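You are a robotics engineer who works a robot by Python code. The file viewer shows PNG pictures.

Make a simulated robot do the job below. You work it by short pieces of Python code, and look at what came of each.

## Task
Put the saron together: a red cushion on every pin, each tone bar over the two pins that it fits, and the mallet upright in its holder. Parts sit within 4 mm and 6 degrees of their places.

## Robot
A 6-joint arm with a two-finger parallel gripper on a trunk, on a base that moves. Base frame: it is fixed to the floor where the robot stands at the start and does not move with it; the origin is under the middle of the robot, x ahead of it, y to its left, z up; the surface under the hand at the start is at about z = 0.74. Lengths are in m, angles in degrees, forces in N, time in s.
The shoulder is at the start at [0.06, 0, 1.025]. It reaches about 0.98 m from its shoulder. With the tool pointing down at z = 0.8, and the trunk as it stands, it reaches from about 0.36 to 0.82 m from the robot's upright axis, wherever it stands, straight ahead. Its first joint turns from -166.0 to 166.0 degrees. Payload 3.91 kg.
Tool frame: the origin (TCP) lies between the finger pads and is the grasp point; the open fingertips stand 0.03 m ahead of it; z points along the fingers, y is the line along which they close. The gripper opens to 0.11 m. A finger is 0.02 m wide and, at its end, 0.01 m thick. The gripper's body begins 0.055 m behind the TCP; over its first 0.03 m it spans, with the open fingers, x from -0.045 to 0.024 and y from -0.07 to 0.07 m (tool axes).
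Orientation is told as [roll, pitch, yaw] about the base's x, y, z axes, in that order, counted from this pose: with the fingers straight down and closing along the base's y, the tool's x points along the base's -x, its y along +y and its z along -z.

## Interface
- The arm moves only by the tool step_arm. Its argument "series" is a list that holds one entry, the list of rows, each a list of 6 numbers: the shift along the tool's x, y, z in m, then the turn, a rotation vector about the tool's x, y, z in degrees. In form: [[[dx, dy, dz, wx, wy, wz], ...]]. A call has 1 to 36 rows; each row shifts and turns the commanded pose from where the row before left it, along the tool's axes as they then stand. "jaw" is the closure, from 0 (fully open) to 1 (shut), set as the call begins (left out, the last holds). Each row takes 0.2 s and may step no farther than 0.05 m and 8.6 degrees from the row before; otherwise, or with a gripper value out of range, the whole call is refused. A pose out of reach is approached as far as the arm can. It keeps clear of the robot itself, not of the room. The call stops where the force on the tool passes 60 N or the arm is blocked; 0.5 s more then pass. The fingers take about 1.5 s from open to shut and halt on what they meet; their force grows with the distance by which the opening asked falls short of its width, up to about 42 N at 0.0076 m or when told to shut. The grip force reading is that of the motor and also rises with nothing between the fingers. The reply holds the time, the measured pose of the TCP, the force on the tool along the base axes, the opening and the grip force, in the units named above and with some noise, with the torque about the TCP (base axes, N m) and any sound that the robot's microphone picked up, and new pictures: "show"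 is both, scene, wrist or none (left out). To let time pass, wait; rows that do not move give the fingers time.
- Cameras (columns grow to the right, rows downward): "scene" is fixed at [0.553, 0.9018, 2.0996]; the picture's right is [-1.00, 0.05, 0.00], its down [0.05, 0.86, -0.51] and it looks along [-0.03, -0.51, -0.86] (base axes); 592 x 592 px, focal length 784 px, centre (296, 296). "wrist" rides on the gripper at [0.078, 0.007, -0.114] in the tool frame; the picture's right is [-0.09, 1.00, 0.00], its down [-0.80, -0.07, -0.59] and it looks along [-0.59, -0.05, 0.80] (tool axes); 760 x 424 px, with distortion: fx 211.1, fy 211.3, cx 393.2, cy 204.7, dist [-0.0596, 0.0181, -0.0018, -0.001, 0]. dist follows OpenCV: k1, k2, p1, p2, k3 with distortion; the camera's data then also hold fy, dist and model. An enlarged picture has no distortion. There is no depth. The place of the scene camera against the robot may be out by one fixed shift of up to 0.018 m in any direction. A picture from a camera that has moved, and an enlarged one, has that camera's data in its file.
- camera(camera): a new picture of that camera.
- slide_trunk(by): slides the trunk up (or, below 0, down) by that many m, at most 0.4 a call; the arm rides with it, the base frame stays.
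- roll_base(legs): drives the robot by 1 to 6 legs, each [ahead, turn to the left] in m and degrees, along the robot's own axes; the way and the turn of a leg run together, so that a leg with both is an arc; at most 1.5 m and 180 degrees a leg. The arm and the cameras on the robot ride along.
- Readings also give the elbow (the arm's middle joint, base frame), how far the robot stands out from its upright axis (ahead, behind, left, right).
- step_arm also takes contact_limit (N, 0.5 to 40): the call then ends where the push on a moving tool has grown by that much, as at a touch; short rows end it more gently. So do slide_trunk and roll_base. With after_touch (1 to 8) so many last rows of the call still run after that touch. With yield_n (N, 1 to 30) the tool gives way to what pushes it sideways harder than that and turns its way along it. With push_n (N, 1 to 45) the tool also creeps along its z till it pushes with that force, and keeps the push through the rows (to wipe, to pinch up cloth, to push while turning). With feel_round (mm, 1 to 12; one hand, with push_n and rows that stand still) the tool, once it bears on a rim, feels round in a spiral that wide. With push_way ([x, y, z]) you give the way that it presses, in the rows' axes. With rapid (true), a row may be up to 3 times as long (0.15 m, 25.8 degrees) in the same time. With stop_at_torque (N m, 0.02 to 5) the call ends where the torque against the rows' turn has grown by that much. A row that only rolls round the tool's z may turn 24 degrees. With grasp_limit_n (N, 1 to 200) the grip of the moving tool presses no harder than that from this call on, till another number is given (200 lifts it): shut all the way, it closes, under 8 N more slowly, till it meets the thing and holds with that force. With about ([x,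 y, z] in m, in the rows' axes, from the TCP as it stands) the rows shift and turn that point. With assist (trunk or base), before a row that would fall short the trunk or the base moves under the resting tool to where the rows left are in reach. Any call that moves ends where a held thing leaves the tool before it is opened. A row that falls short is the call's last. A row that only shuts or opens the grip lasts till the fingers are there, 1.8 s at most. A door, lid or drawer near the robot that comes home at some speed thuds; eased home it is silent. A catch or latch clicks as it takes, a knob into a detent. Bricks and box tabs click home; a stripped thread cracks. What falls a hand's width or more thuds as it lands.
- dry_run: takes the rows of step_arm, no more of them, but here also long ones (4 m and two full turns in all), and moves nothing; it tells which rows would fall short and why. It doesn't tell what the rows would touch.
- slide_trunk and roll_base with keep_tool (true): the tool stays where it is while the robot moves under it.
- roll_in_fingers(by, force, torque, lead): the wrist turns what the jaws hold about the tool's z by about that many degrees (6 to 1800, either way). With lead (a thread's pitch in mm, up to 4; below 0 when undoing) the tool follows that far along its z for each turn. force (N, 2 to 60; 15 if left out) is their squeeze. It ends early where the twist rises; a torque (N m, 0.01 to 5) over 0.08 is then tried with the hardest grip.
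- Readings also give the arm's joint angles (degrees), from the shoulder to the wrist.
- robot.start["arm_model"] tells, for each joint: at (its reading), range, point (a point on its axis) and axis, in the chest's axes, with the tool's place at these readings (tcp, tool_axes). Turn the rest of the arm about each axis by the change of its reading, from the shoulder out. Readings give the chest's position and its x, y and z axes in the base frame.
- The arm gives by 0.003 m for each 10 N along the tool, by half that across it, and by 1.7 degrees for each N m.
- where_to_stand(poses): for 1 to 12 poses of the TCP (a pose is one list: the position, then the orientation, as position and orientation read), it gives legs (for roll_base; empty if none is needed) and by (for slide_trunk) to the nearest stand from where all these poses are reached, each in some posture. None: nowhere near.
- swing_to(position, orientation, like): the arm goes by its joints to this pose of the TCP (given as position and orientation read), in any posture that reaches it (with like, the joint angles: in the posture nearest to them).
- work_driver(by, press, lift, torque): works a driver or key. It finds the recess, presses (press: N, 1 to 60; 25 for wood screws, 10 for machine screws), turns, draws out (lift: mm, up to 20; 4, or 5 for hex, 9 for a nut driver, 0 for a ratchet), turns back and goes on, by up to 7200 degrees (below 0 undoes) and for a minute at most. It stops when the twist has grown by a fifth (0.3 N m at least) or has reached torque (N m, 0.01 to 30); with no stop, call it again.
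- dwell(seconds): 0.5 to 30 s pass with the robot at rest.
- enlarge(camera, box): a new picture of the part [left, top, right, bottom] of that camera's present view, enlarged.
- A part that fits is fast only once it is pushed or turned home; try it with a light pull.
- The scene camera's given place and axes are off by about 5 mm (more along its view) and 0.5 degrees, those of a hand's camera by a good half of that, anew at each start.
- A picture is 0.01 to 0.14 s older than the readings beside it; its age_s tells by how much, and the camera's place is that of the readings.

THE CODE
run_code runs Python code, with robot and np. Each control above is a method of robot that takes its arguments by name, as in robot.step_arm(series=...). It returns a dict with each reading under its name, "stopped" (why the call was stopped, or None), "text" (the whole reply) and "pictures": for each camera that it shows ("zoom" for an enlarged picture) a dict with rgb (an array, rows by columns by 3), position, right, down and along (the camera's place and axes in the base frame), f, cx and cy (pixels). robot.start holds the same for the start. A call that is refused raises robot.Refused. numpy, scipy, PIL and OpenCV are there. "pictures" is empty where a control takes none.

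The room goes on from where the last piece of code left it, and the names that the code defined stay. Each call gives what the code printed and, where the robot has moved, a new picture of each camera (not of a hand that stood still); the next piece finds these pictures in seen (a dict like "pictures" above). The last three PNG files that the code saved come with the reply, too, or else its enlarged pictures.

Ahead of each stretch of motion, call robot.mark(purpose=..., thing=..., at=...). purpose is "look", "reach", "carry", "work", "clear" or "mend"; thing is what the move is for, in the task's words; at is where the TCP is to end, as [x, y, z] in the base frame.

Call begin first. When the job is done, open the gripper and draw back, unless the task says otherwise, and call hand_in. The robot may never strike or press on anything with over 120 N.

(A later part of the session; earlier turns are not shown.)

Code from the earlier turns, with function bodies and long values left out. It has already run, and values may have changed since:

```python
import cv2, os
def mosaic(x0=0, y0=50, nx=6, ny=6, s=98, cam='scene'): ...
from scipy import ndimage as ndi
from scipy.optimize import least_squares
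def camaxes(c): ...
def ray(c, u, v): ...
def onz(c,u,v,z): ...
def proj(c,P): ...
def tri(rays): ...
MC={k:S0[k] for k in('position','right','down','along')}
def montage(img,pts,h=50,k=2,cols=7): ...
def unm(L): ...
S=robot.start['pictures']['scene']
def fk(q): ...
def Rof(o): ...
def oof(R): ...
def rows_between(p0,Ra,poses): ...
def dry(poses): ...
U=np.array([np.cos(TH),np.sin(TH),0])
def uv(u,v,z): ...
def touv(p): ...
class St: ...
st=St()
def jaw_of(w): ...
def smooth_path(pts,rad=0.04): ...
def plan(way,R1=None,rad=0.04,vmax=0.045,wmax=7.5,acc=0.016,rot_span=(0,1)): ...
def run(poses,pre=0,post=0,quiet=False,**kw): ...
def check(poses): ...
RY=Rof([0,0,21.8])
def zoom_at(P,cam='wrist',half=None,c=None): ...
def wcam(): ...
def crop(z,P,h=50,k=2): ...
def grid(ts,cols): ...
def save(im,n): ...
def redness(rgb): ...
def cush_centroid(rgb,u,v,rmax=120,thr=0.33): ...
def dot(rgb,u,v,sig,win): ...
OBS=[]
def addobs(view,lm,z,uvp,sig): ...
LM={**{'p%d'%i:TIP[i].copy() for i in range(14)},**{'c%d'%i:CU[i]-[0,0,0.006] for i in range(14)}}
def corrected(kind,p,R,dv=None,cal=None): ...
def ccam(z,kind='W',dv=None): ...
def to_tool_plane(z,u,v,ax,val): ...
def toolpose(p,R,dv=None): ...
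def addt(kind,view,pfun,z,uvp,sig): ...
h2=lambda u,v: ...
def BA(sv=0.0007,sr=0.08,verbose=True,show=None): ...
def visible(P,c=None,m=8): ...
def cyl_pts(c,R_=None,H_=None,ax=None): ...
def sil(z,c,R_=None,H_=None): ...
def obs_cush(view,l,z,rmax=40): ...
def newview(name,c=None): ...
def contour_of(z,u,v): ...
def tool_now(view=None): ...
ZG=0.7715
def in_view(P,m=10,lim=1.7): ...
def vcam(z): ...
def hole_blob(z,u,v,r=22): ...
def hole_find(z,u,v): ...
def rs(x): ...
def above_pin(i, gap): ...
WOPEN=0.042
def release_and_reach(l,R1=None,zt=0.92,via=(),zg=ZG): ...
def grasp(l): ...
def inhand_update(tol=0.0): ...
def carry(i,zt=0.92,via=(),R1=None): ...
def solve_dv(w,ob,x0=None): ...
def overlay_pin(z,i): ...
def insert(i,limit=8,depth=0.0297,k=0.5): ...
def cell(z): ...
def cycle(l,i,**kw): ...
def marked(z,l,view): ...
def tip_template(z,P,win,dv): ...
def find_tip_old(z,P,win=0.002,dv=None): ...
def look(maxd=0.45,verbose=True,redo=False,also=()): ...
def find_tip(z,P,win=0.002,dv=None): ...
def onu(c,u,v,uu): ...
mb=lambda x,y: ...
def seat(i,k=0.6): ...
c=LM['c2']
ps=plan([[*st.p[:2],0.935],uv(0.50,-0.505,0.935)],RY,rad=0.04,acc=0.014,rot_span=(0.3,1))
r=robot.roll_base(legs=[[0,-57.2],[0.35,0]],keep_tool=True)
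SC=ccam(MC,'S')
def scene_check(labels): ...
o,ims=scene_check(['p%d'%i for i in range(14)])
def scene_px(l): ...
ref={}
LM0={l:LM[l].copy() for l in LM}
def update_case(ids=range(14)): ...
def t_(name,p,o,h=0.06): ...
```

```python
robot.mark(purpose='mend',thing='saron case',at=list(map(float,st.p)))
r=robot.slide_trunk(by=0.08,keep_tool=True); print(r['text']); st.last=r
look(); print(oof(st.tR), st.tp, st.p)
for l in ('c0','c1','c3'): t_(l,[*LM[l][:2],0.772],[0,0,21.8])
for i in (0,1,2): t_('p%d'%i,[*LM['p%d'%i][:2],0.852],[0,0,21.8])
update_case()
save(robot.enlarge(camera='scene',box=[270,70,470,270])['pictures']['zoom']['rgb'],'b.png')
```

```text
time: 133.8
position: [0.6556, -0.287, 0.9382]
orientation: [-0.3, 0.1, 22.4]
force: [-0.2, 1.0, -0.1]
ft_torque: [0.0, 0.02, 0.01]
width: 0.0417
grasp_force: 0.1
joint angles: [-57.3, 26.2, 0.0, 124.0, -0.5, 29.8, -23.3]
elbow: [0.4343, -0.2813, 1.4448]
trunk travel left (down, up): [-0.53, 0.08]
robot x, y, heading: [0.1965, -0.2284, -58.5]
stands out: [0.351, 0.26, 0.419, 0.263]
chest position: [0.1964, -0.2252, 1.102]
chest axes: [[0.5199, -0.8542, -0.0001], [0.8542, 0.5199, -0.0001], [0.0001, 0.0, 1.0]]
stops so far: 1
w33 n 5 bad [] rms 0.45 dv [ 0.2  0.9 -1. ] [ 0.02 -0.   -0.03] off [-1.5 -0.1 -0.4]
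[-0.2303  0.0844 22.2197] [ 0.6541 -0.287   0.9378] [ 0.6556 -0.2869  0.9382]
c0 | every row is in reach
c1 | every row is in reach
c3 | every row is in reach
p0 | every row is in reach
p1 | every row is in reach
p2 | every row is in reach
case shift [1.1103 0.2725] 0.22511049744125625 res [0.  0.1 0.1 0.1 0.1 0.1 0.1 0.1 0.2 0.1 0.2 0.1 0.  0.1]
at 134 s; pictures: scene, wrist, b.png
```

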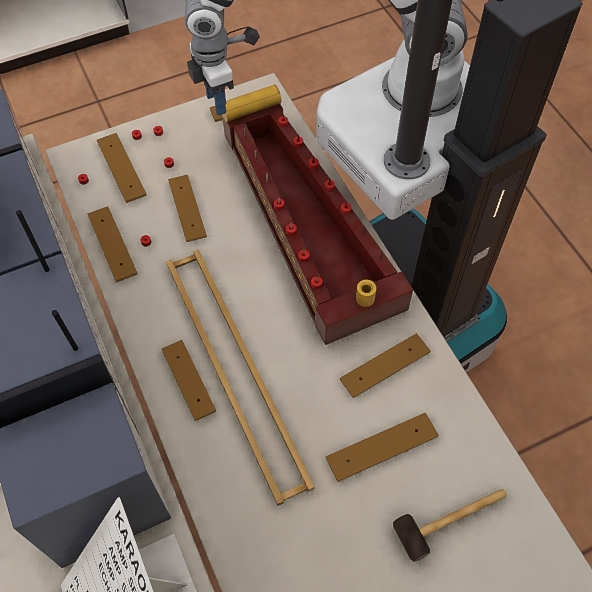

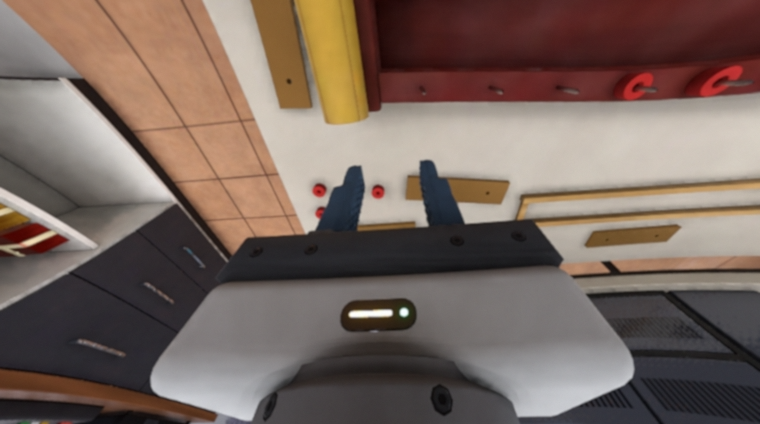

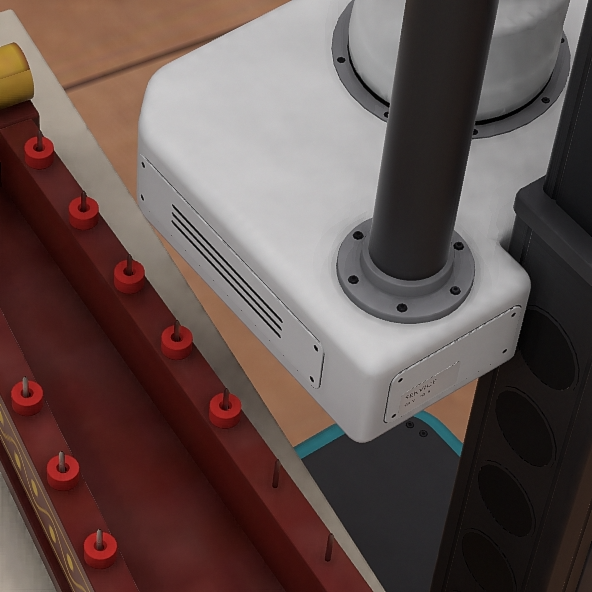

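```python
def rebase():
    st.p=st.tp.copy(); st.R=st.tR.copy(); st.off=np.zeros(3)
rebase(); FF=np.zeros(3)
c=LM['c0']; tgt=np.array([c[0],c[1],ZG+0.0005])
robot.mark(purpose='reach',thing='red cushion',at=list(map(float,tgt)))
ps=plan([[*tgt[:2],0.90],tgt],RY,rad=0.07,acc=0.014); print(check(ps)); run(ps)
z1=grasp('c0'); z2=carry(0); o2=overlay_pin(z2,0)
save(np.hstack([z1['rgb'][:,210:550],o2[:,210:550]]),'a.png')
```

```text
every row is in reach
t 136.3 cmd [ 0.8039 -0.3731  0.772 ] pos [0.8055, -0.3708, 0.7719] ori [-0.3, -0.1, 21.9] F [-0.7, 0.3, 0.8] w 0.0417 gf 0.2 stop None
t 138.2 cmd [ 0.8039 -0.3731  0.772 ] pos [0.8059, -0.371, 0.7719] ori [-0.2, 0.0, 21.9] F [-0.9, 0.6, 1.4] w 0.0212 gf 20.5 stop None
w34 n 1 bad [] rms 0.08 dv [-0.2  0.2  0.1] [-0.01 -0.   -0.01] off [1.2 1.6 0.9]
in hand [ 1.52  0.14 27.2 ] was [ 1.67  0.   27.2 ] r 22.7 e 0.49
t 140.8 cmd [ 0.6011 -0.274   0.8917] pos [0.6027, -0.2749, 0.89] ori [-0.1, -0.1, 22.0] F [0.0, -0.1, -0.1] w 0.0212 gf 19.9 stop None
w35 n 5 bad [] rms 0.56 dv [1.2 0.5 0.3] [ 0.01  0.04 -0.02] off [ 1.1  0.1 -1.6]
in hand [ 1.96  0.11 27.2 ] was [ 1.52  0.14 27.2 ] r 20.0 e 0.49
err [ 1.1  0.  13.4]
at 141 s; pictures: scene, wrist, a.png
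```

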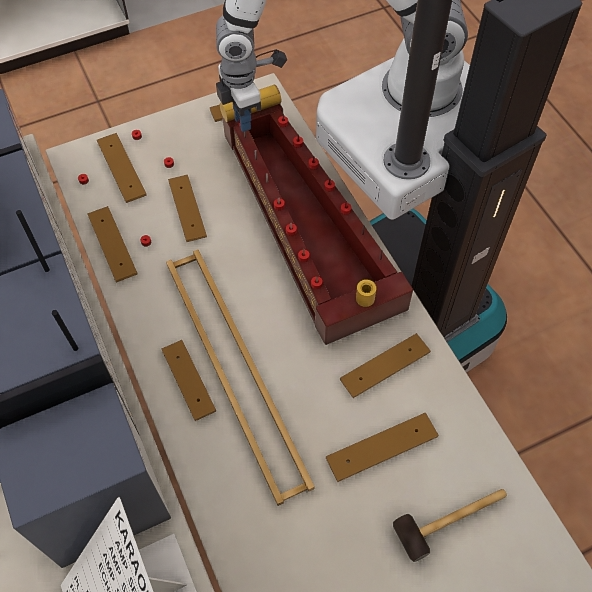

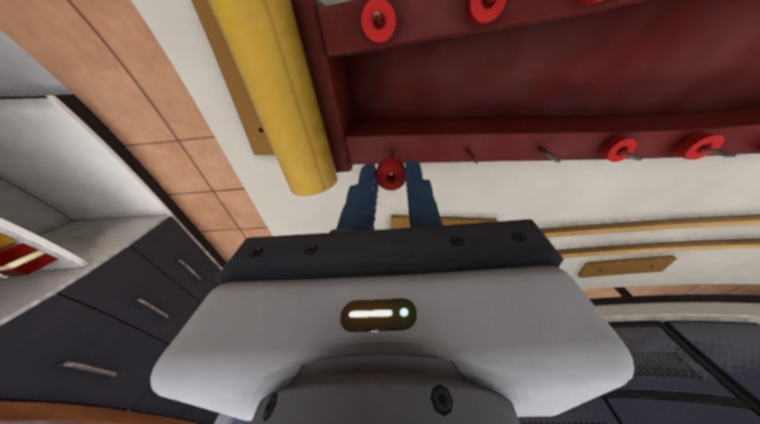

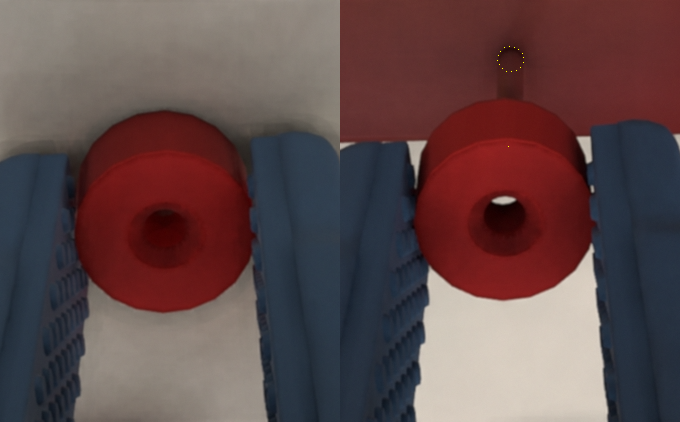

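```python
FF=np.array([0.001,0.0006,-0.0002])
za=seat(0)
im=cycle('c1',1)
save(np.hstack([za['rgb'][:,210:550],im]),'a.png')
```

```text
t 143.0 cmd [ 0.6    -0.2742  0.854 ] pos [0.602, -0.2745, 0.8549] ori [-0.2, -0.3, 21.8] F [2.3, 0.8, 2.1] w 0.0212 gf 19.8 stop None
w36 n 4 bad [] rms 0.50 dv [-1.5  0.4 -0. ] [ 0.02 -0.01 -0.  ] off [0.8 0.4 0.5]
seated err [ -0.1   0.2 -22.1] bottom z 0.8213
t 146.9 cmd [ 0.8525 -0.3645  0.7724] pos [0.8536, -0.3646, 0.7726] ori [0.0, 0.0, 21.8] F [-0.1, 0.6, 0.6] w 0.0421 gf 0.2 stop None
t 148.9 cmd [ 0.8525 -0.3645  0.7724] pos [0.8547, -0.3633, 0.7728] ori [0.0, 0.2, 22.0] F [-0.3, 0.8, 0.7] w 0.0204 gf 20.6 stop None
w37 n 1 bad [] rms 0.08 dv [-0.3  0.2  0.2] [-0.01 -0.01 -0.01] off [0.9 0.9 0.3]
in hand [-0.34 -0.03 27.01] was [-0.06  0.   27.01] r 21.8 e 0.36
t 152.1 cmd [ 0.5766 -0.2105  0.8917] pos [0.5778, -0.211, 0.8913] ori [0.0, 0.2, 22.0] F [-0.2, 0.4, -1.3] w 0.0204 gf 20.7 stop None
w38 n 7 bad [] rms 0.55 dv [1.  1.8 0.2] [0.07 0.04 0.03] off [-0.3 -0.6 -0.3]
in hand [-0.    0.02 27.01] was [-0.34 -0.03 27.01] r 19.8 e 0.69
err [-1.3 -1.2 14.9]
t 154.5 cmd [ 0.5774 -0.2098  0.853 ] pos [0.5775, -0.2104, 0.8525] ori [0.0, 0.2, 22.0] F [0.6, 0.1, 0.1] w 0.0204 gf 20.3 stop None
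w39 n 6 bad [] rms 0.59 dv [ 0.4  0.7 -0.1] [0.08 0.02 0.04] off [ 0.1 -0.2 -0.3]
seated err [ -0.1  -0.1 -23.8] bottom z 0.8197
at 154 s; pictures: scene, wrist, o.png, a.png
```

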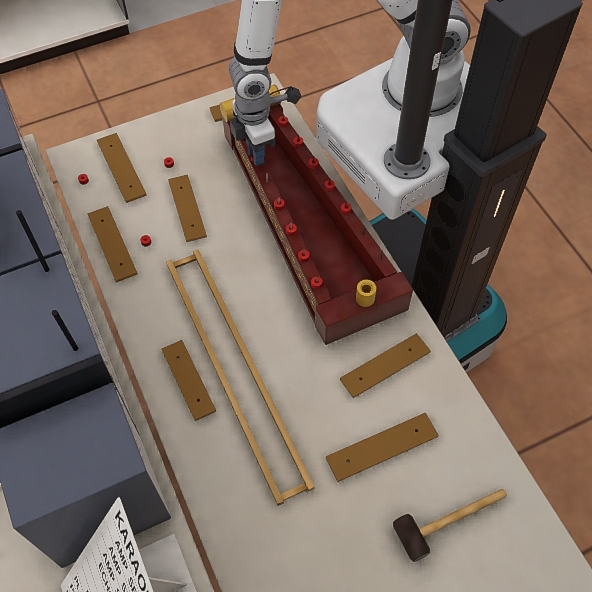

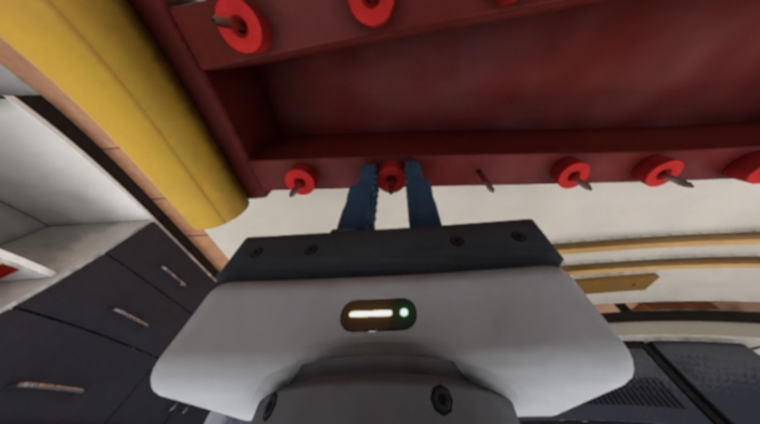

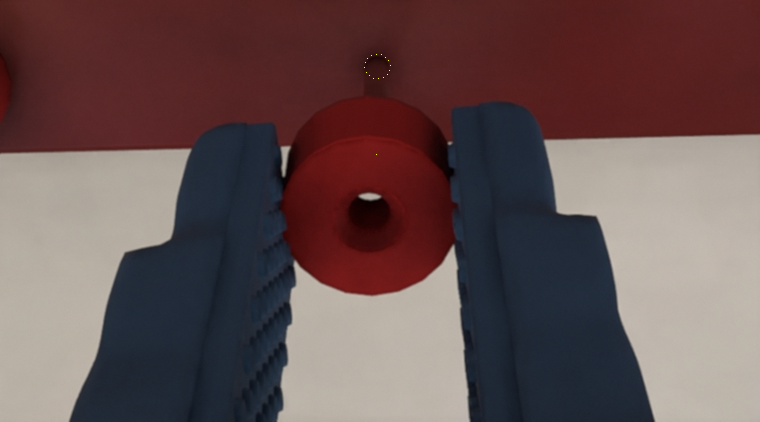

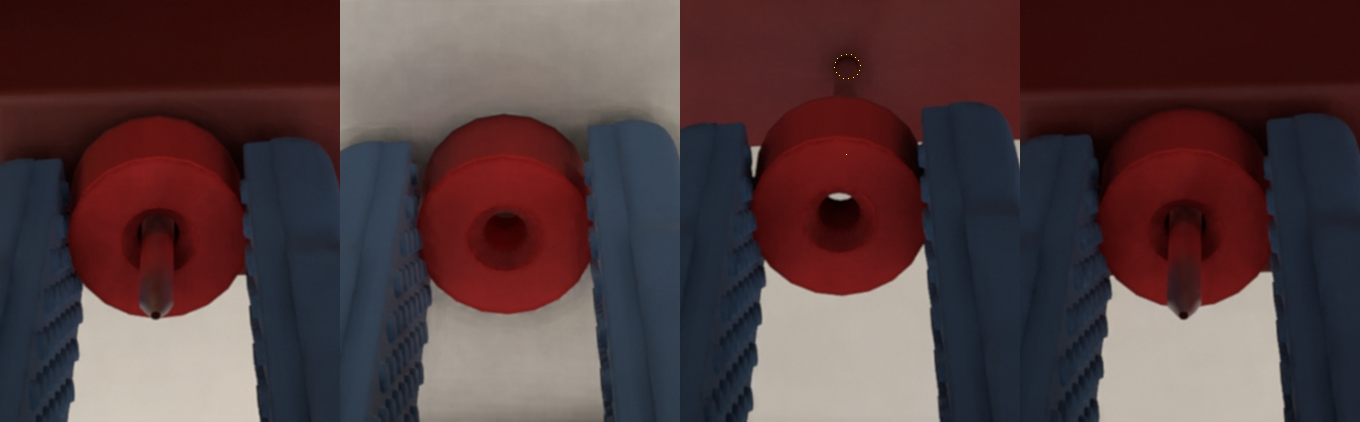

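```python
FF=np.array([0.0005,0.0002,-0.0001])
im=cycle('c3',2)
save(im,'a.png')
```

```text
t 159.0 cmd [ 0.9658 -0.2395  0.7723] pos [0.9663, -0.2392, 0.7729] ori [0.0, 0.2, 22.0] F [0.2, -0.4, -0.2] w 0.0423 gf 0.2 stop None
t 161.0 cmd [ 0.9658 -0.2395  0.7723] pos [0.9662, -0.2395, 0.7731] ori [0.0, 0.2, 22.0] F [-1.2, -0.4, -0.1] w 0.0205 gf 20.5 stop None
w40 n 0 bad [] rms -1.00 dv [0. 0. 0.] [0. 0. 0.] off [-0.   0.   1.4]
in hand [ 0.24  0.   28.  ] was [-0.59  0.   28.  ] r 21.9 e 0.41
t 164.6 cmd [ 0.556  -0.1453  0.8926] pos [0.5563, -0.1447, 0.8935] ori [0.0, 0.2, 22.0] F [-0.3, 0.1, 0.2] w 0.0205 gf 19.9 stop None
w41 n 8 bad [] rms 0.41 dv [-0.6 -0.   0.4] [-0.02 -0.05 -0.02] off [-0.8 -0.   0.3]
in hand [ 0.64 -0.02 28.  ] was [ 0.24  0.   28.  ] r 19.8 e 0.41
err [-1.3 -0.3 15.4]
t 166.8 cmd [ 0.5568 -0.1452  0.8536] pos [0.5576, -0.1442, 0.8528] ori [0.0, 0.3, 22.0] F [0.4, -0.2, -0.4] w 0.0205 gf 19.9 stop None
w42 n 6 bad [] rms 0.44 dv [-0.6  0.7 -0.5] [ 0.03 -0.    0.06] off [ 0.1 -0.2 -0.3]
seated err [  0.4  -0.3 -24.1] bottom z 0.8194
at 167 s; pictures: scene, wrist, o.png, a.png
```

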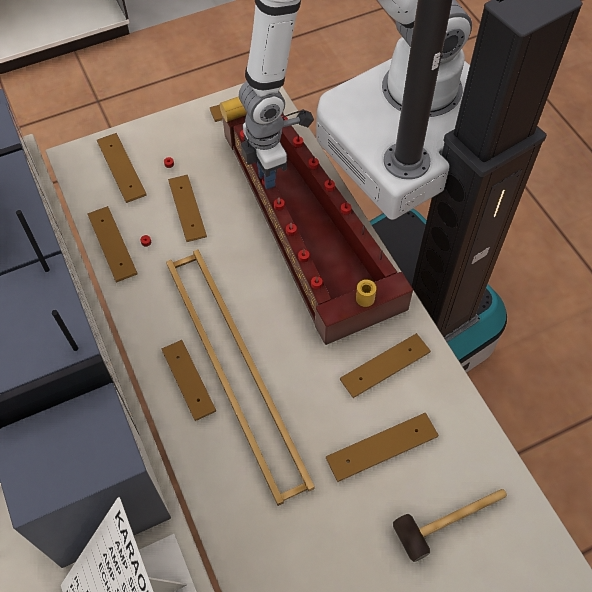

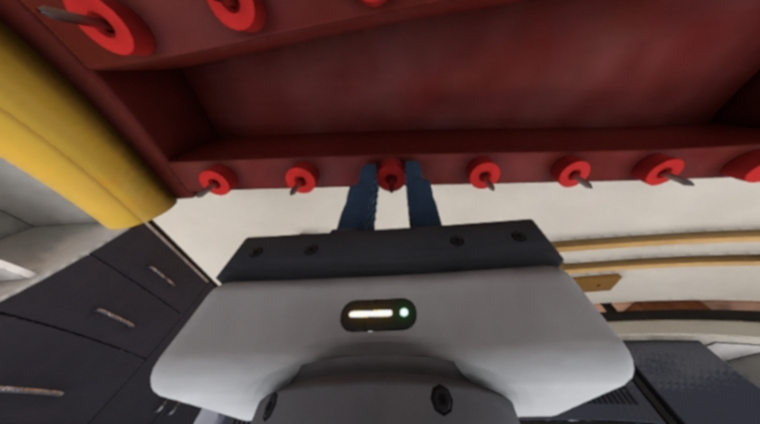

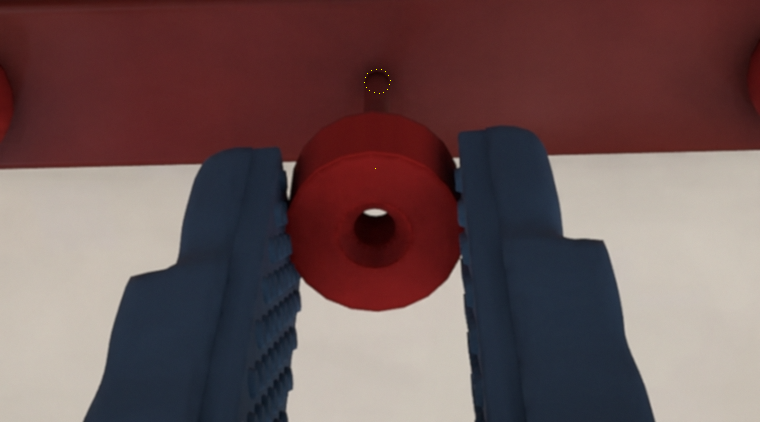

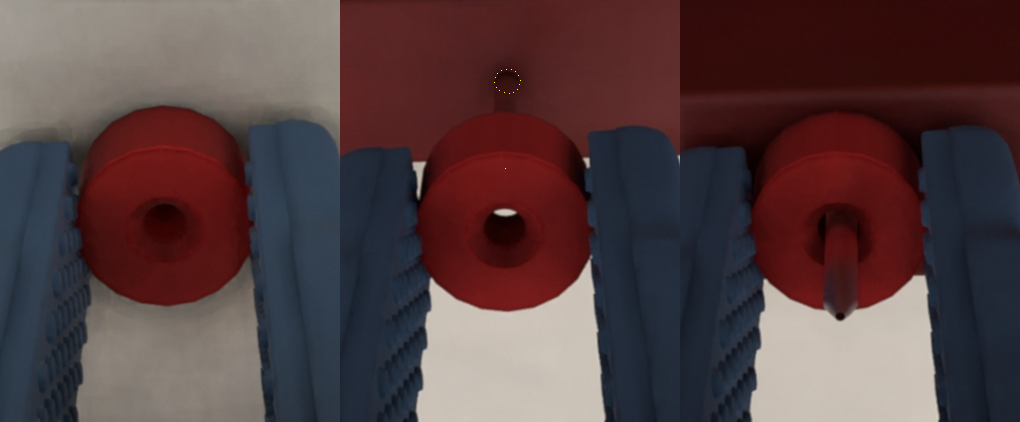

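```python
RI=Rof([0,13,21.8])
c=LM['c2']; robot.mark(purpose='reach',thing='red cushion',at=[float(c[0]),float(c[1]),0.772])
ps=plan([[*st.p[:2],0.925],uv(0.615,-0.53,0.905)],RI,rad=0.035,acc=0.014,rot_span=(0.2,1)); print(check(ps))
run(ps,pre=2,jaw=jaw_of(WOPEN))
def basestate(r):
    p=np.array(r['chest position']); ax=np.array(r['chest axes'])[0]; h=np.degrees(np.arctan2(ax[1],ax[0]))-21.8
    print('axis',touv(p),'rel heading %.1f'%h,'shoulder',touv(p+0.06*ax)); return touv(p),h
b0=basestate(st.last)
r=robot.roll_base(legs=[[-0.09,12]],keep_tool=True,contact_limit=6); print(r['text']); st.last=r
b1=basestate(r)
a0,a1=np.radians(b0[1]),np.radians(b1[1]); d=(b1[0]-b0[0])[:2]; am_=(a0+a1)/2
print('along',d@[np.cos(am_),np.sin(am_)],'lateral',d@[-np.sin(am_),np.cos(am_)],'c',-(d@[-np.sin(am_),np.cos(am_)])/(a1-a0))
```

```text
every row is in reach
t 170.0 cmd [ 0.7678 -0.2637  0.905 ] pos [0.7678, -0.2633, 0.9042] ori [0.0, 12.8, 21.9] F [-0.2, -0.7, -0.7] w 0.0415 gf 0.0 stop None
axis [ 0.0989 -0.2821  1.1021] rel heading -80.5 shoulder [ 0.1088 -0.3413  1.1021]
time: 172.9
position: [0.769, -0.2619, 0.9051]
orientation: [0.2, 13.1, 22.3]
force: [0.0, -0.8, -0.2]
ft_torque: [0.03, 0.0, -0.01]
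width: 0.0415
grasp_force: 0.1
joint angles: [-43.0, 50.9, 0.0, 81.4, -6.5, 59.7, -22.4]
elbow: [0.5126, -0.2228, 1.3259]
trunk travel left (down, up): [-0.528, 0.082]
robot x, y, heading: [0.1399, -0.1602, -47.1]
stands out: [0.582, 0.26, 0.494, 0.263]
chest position: [0.1392, -0.156, 1.1035]
chest axes: [[0.6816, -0.7317, -0.0004], [0.7317, 0.6816, -0.0002], [0.0004, -0.0002, 1.0]]
stops so far: 1
axis [ 0.0713 -0.1965  1.1035] rel heading -68.8 shoulder [ 0.093  -0.2525  1.1035]
along -0.08982030322443893 lateral -0.00396397889371894 c 0.019506228012828104
at 173 s; pictures: scene, wrist
```

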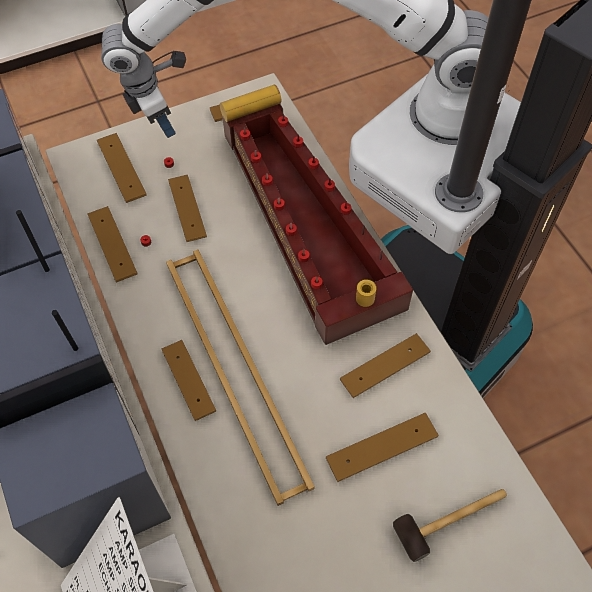

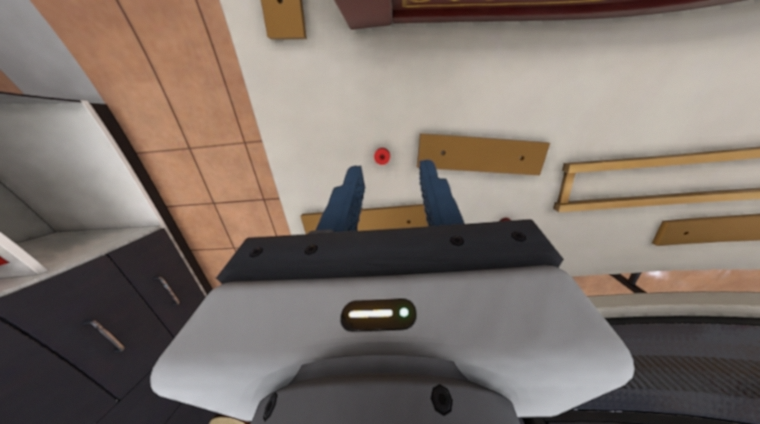

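```python
r=robot.roll_base(legs=[[-0.046,0],[-0.019,48]],keep_tool=True,contact_limit=6); print(r['text']); st.last=r
b1=basestate(r); look(); print(st.tp,oof(st.tR)); rebase()
def t_(name,p,o,zh=0.92):
    p=np.array(p); print(name,'|',check([(np.r_[p[:2],zh],Rof(o)),(p,Rof(o))])[:230])
for l in ('c2','c4'): t_(l,[*LM[l][:2],0.772],[0,13,21.8])
for i in (12,13): t_('p%d'%i,[*(LM['p%d'%i]+U*0.006)[:2],0.852],[0,13,21.8])
for i in range(7): t_('pair%d'%i,[*((LM['p%d'%i]+LM['p%d'%(i+7)])/2)[:2],0.862],[0,0,21.8])
for k,p,y in [('A',(0.7206,-0.5803),112.8),('C',(0.805,-0.389),112.1),('D',(0.772,-0.024),113.5),('E',(0.416,0.109),28.8),('F',(0.5,0.252),21.1),('G',(0.396,-0.65),16.6)]: t_(k,uv(*p,0.771),[0,0,y])
```

```text
time: 181.8
position: [0.772, -0.2627, 0.9039]
orientation: [0.3, 13.2, 22.3]
force: [-0.7, -0.3, 0.2]
ft_torque: [0.01, -0.01, 0.01]
width: 0.0415
grasp_force: 0.0
joint angles: [8.5, 55.3, 0.0, 72.2, -7.1, 64.2, -26.2]
elbow: [0.5006, -0.2013, 1.3019]
trunk travel left (down, up): [-0.528, 0.082]
robot x, y, heading: [0.0936, -0.1533, 0.6]
stands out: [0.769, 0.26, 0.263, 0.263]
chest position: [0.0945, -0.1552, 1.1017]
chest axes: [[0.9999, 0.0108, -0.0002], [-0.0108, 0.9999, 0.0], [0.0002, 0.0, 1.0]]
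stops so far: 1
axis [ 0.0301 -0.1792  1.1017] rel heading -21.2 shoulder [ 0.086  -0.2009  1.1017]
w43 n 1 bad [] rms 0.34 dv [1.8 1.3 0.1] [-0.04  0.04 -0.01] off [ 3.7  1.  -2. ]
[ 0.7716 -0.2627  0.903 ] [ 0.1608 13.1169 21.9882]
c2 | every row is in reach
c4 | every row is in reach
p12 | every row is in reach
p13 | every row is in reach
pair0 | every row is in reach
pair1 | every row is in reach
pair2 | every row is in reach
pair3 | every row is in reach
pair4 | every row is in reach
pair5 | every row is in reach
pair6 | every row is in reach
A | every row is in reach
C | every row is in reach
D | every row is in reach
E | every row is in reach
F | every row is in reach
G | every row is in reach
at 182 s; pictures: scene, wrist, 526_zoom.png
```

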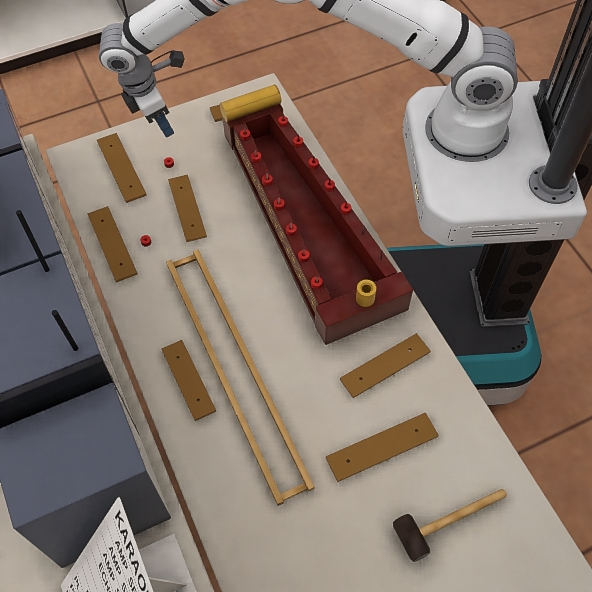

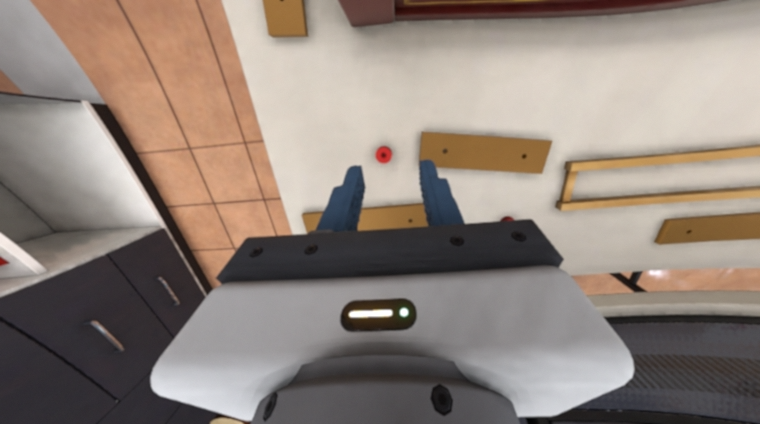

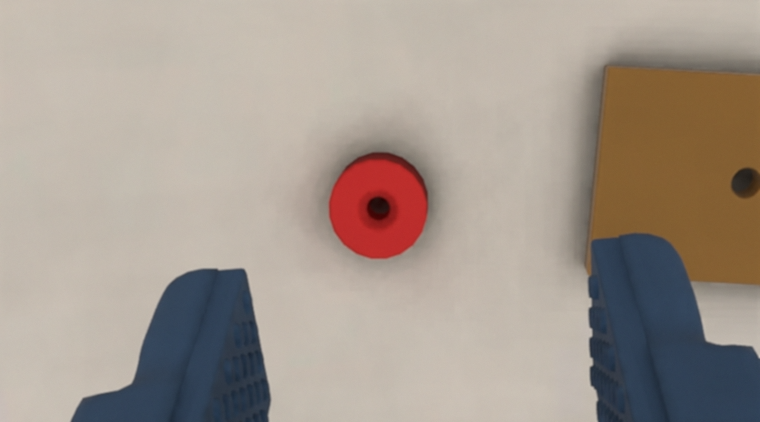

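```python
FF=np.zeros(3)
c=LM['c2']; tgt=c-RI@np.array([0,0,0.0278])
robot.mark(purpose='reach',thing='red cushion',at=list(map(float,tgt)))
ps=plan([tgt+[0,0,0.06],tgt],RI,rad=0.04,acc=0.013); print(check(ps)); run(ps)
z1=grasp('c2'); z2=carry(12,zt=0.925); o2=overlay_pin(z2,12)
save(np.hstack([z1['rgb'][:,210:550],o2[:,210:550]]),'a.png')
save(grid([marked(vcam(st.zs[l]),l,st.view) for l in st.zs],5),'b.png')
```

```text
every row is in reach
t 183.8 cmd [ 0.7824 -0.2735  0.7727] pos [0.7836, -0.2731, 0.7742] ori [0.2, 13.1, 21.9] F [0.1, 0.1, 1.1] w 0.0415 gf 0.1 stop None
t 185.8 cmd [ 0.7824 -0.2735  0.7727] pos [0.7833, -0.2728, 0.7742] ori [0.1, 13.0, 21.9] F [0.1, 0.4, -0.1] w 0.0196 gf 19.8 stop None
w44 n 0 bad [] rms -1.00 dv [0. 0. 0.] [0. 0. 0.] off [ 0.2 -1.6  0.9]
in hand [ 1.95  0.45 29.22] was [-0.64  0.   28.62] r 13.2 e 0.82
t 189.8 cmd [0.3773 0.0022 0.8925] pos [0.3768, 0.0011, 0.8941] ori [0.1, 13.0, 21.9] F [0.0, 0.9, -0.2] w 0.0196 gf 20.2 stop None
w45 n 5 bad [] rms 0.35 dv [0.2 0.4 0.2] [-0.01  0.01  0.08] off [ 0.1 -0.8  1. ]
in hand [ 0.18  0.66 28.81] was [ 1.95  0.45 29.22] r 12.7 e 1.27
err [ 0.1 -0.7 16. ]
at 190 s; pictures: scene, wrist, a.png, b.png
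```

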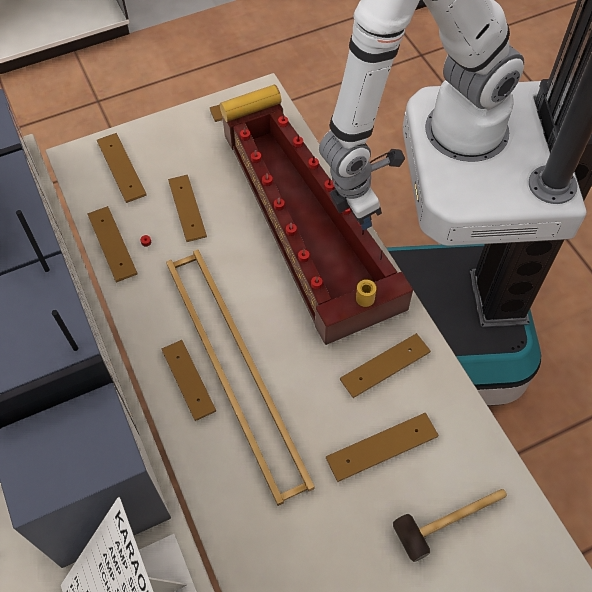

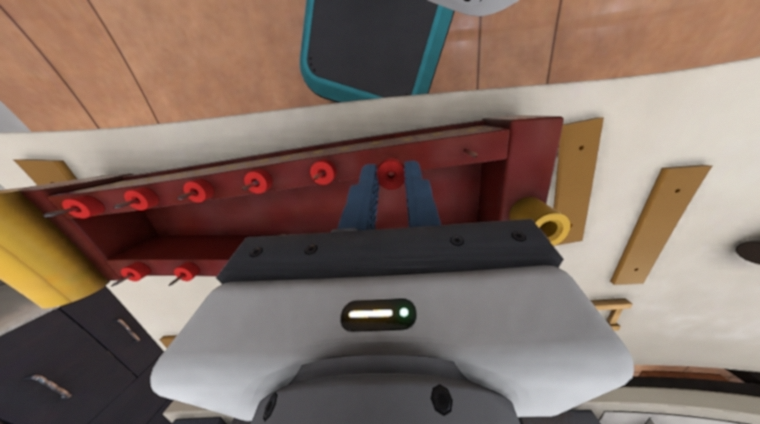

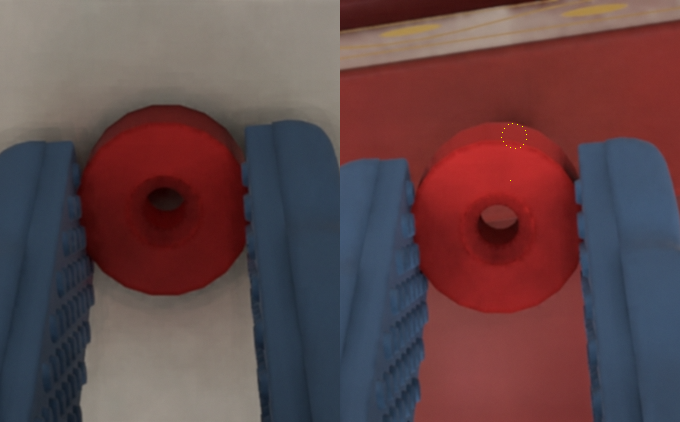

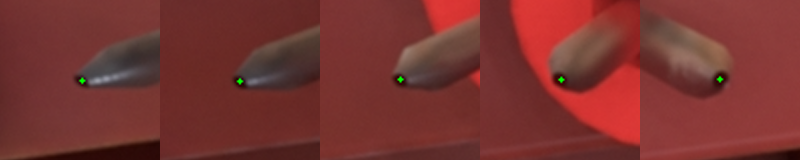

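```python
def sil_fit(z,c0):
    u,v=proj(z,c0)
    m=ndi.binary_fill_holes(ndi.gaussian_filter(redness(z['rgb']),0.7)>0.33); lab,n=ndi.label(m); m=lab==lab[int(v)+55,int(u)]
    ct=max(cv2.findContours(m.astype(np.uint8),cv2.RETR_EXTERNAL,cv2.CHAIN_APPROX_NONE)[0],key=len)[:,0].astype(float); ct=ct[np.abs(ct[:,0]-u)<62]
    def rs(x):
        h=sil(z,np.array([x[0],x[1],c0[2]]),x[2])[0]; return np.array([cv2.pointPolygonTest(h,(float(a),float(b)),True) for a,b in ct[::2]])
    s=least_squares(rs,[*c0[:2],0.0108],x_scale=0.001,loss='soft_l1',jac=lambda x:np.array([(rs(x+e*1e-4)-rs(x-e*1e-4))/2e-4 for e in np.eye(3)]).T)
    return np.array([*s.x[:2],c0[2]]),s.x[2],np.std(s.fun)
cw,rr,e=sil_fit(z1,LM['c2']); tp,tR=tool_now('w44'); h=tR.T@(cw-tp); print(h*1e3,rr,e)
st.hand=h; cw=st.tp+st.tR@h; st.err=cw-LM['p12']; print(st.err*1e3)
im=overlay_pin(z2,12)
for p in proj(z2,cyl_pts(cw)): im[int(round(p[1])),int(round(p[0]))]=(0,255,255)
save(cv2.resize(im[60:350,230:530],None,fx=3,fy=3),'a.png')
```

```text
[ 0.8478 -0.0211 28.9699] 0.010674442208776861 1.1410004853500972
[ 1.3151 -0.7666 15.9886]
at 190 s; pictures: a.png
```

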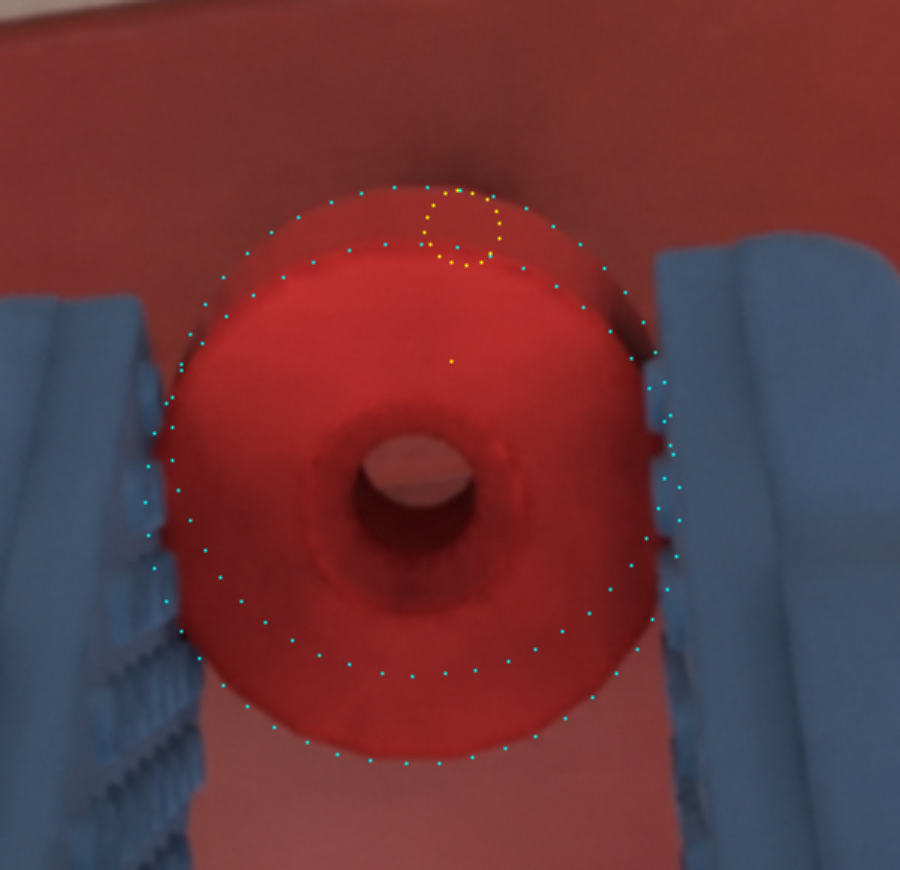

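```python
FF=np.array([0.0002,-0.0007,0.0008])
za=seat(12,0.7)
def inhand_update(tol=0.0):
    return vcam(zoom_at(st.tp+st.tR@st.hand))
release_and_reach('c4',R1=RI,zg=0.745+0.0275,zt=0.925); z1=grasp('c4')
cw,rr,e=sil_fit(z1,LM['c4']); st.hand=st.tR.T@(cw-st.tp); print(st.hand*1e3,rr,e)
z2=carry(13,zt=0.925); cw=st.tp+st.tR@st.hand
im=overlay_pin(z2,13)
for p in proj(z2,cyl_pts(cw)): im[int(round(p[1])),int(round(p[0]))]=(0,255,255)
save(np.hstack([za['rgb'][:,210:550],z1['rgb'][:,210:550],im[:,210:550]]),'a.png')
```

```text
t 192.0 cmd [0.376  0.0029 0.8529] pos [0.376, 0.0019, 0.8553] ori [0.1, 13.0, 21.9] F [0.0, 0.0, 0.0] w 0.0196 gf 20.6 stop None
w46 n 4 bad ['p12'] rms 0.52 dv [ 0.4 -0.1 -0.2] [ 0.04  0.02 -0.01] off [-0.5 -0.4  2.3]
seated err [ -0.6   0.3 -22.3] bottom z 0.8211
t 196.9 cmd [ 0.8254 -0.0598  0.7717] pos [0.825, -0.0603, 0.7747] ori [0.1, 13.1, 22.0] F [-0.1, -0.7, 0.3] w 0.0419 gf 0.0 stop None
t 199.0 cmd [ 0.8254 -0.0598  0.7717] pos [0.8251, -0.0608, 0.775] ori [0.1, 13.2, 22.0] F [0.1, 0.0, 0.5] w 0.0198 gf 20.0 stop None
w47 n 0 bad [] rms -1.00 dv [0. 0. 0.] [0. 0. 0.] off [-0.7 -0.2  2.5]
[-0.6721  0.0663 29.074 ] 0.010749891337077898 0.49966955588709017
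t 203.0 cmd [0.3456 0.0638 0.8921] pos [0.3461, 0.0613, 0.8945] ori [-0.1, 13.1, 21.9] F [-0.1, 0.2, -0.7] w 0.0198 gf 20.4 stop None
w48 n 4 bad [] rms 0.49 dv [ 1.3 -0.7  0. ] [-0.01  0.01  0.05] off [-0.5 -2.   2.9]
err [-0.7 -1.4 17.1]
at 203 s; pictures: scene, wrist, a.png
```

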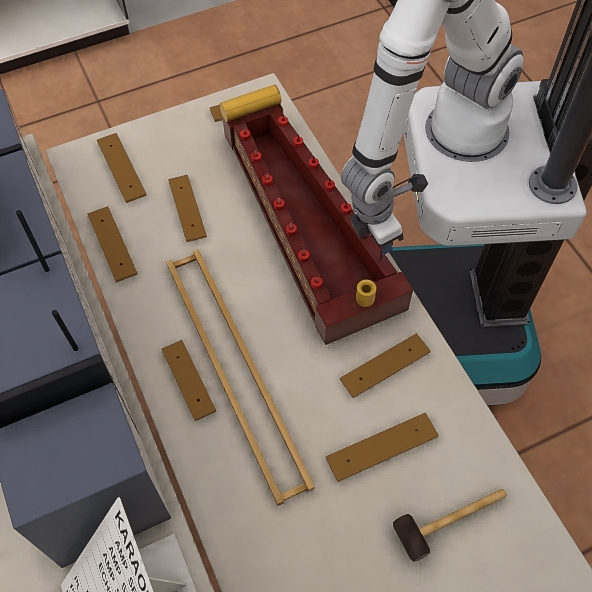

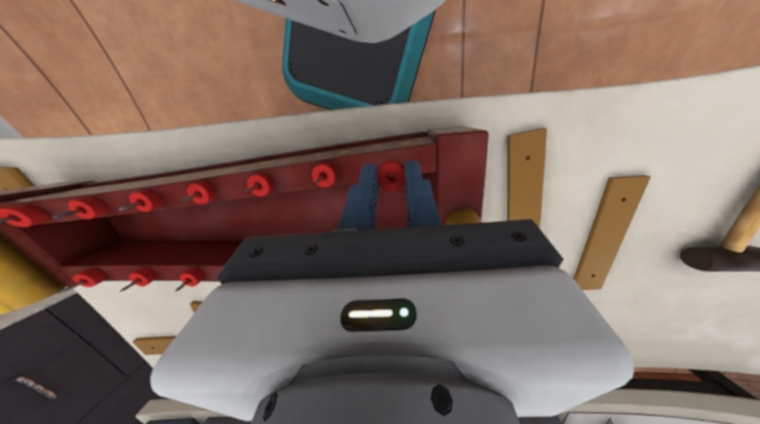

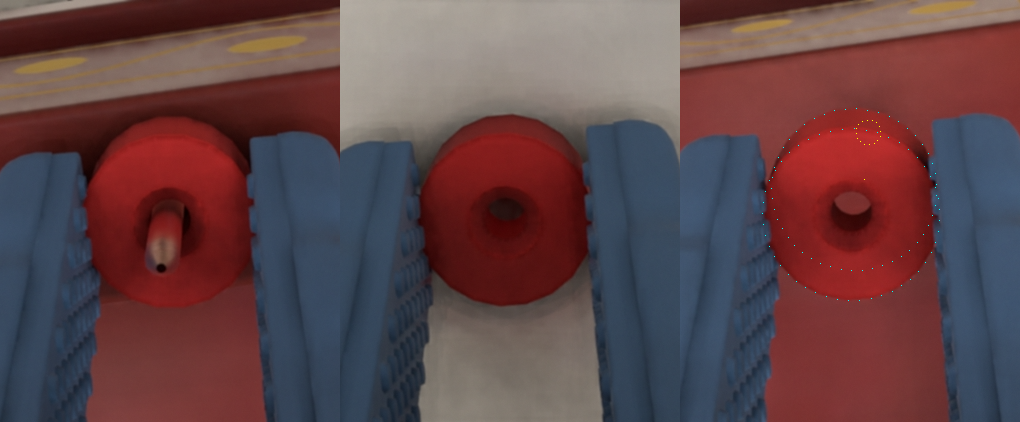

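```python
zM1=vcam(robot.enlarge(camera='wrist',box=[560,165,760,290])['pictures']['zoom'])
FF=np.array([-0.0003,-0.0008,0.0022])
za=seat(13,0.6)
save(za['rgb'],'a.png'); save(cv2.resize(zM1['rgb'],None,fx=2,fy=2),'b.png')
update_case([0,1,2,3,4,5,6,7,8,9,10])
save(robot.enlarge(camera='scene',box=[200,80,440,320])['pictures']['zoom']['rgb'],'c.png')
```

```text
t 205.3 cmd [0.3463 0.0647 0.8516] pos [0.3461, 0.0642, 0.8548] ori [-0.1, 13.0, 22.0] F [-0.4, -0.1, 0.5] w 0.0198 gf 20.4 stop None
w49 n 3 bad [] rms 0.16 dv [ 0.4  0.8 -0.5] [-0.02  0.   -0.02] off [-0.5 -0.9  2.3]
seated err [ -0.    0.7 -24. ] bottom z 0.8195
case shift [1.222  0.4011] 0.21479520583915443 res [0.  0.  0.1 0.1 0.1 0.1 0.  0.1 0.1 0.  0.1]
at 205 s; pictures: scene, wrist, a.png, b.png, c.png
```

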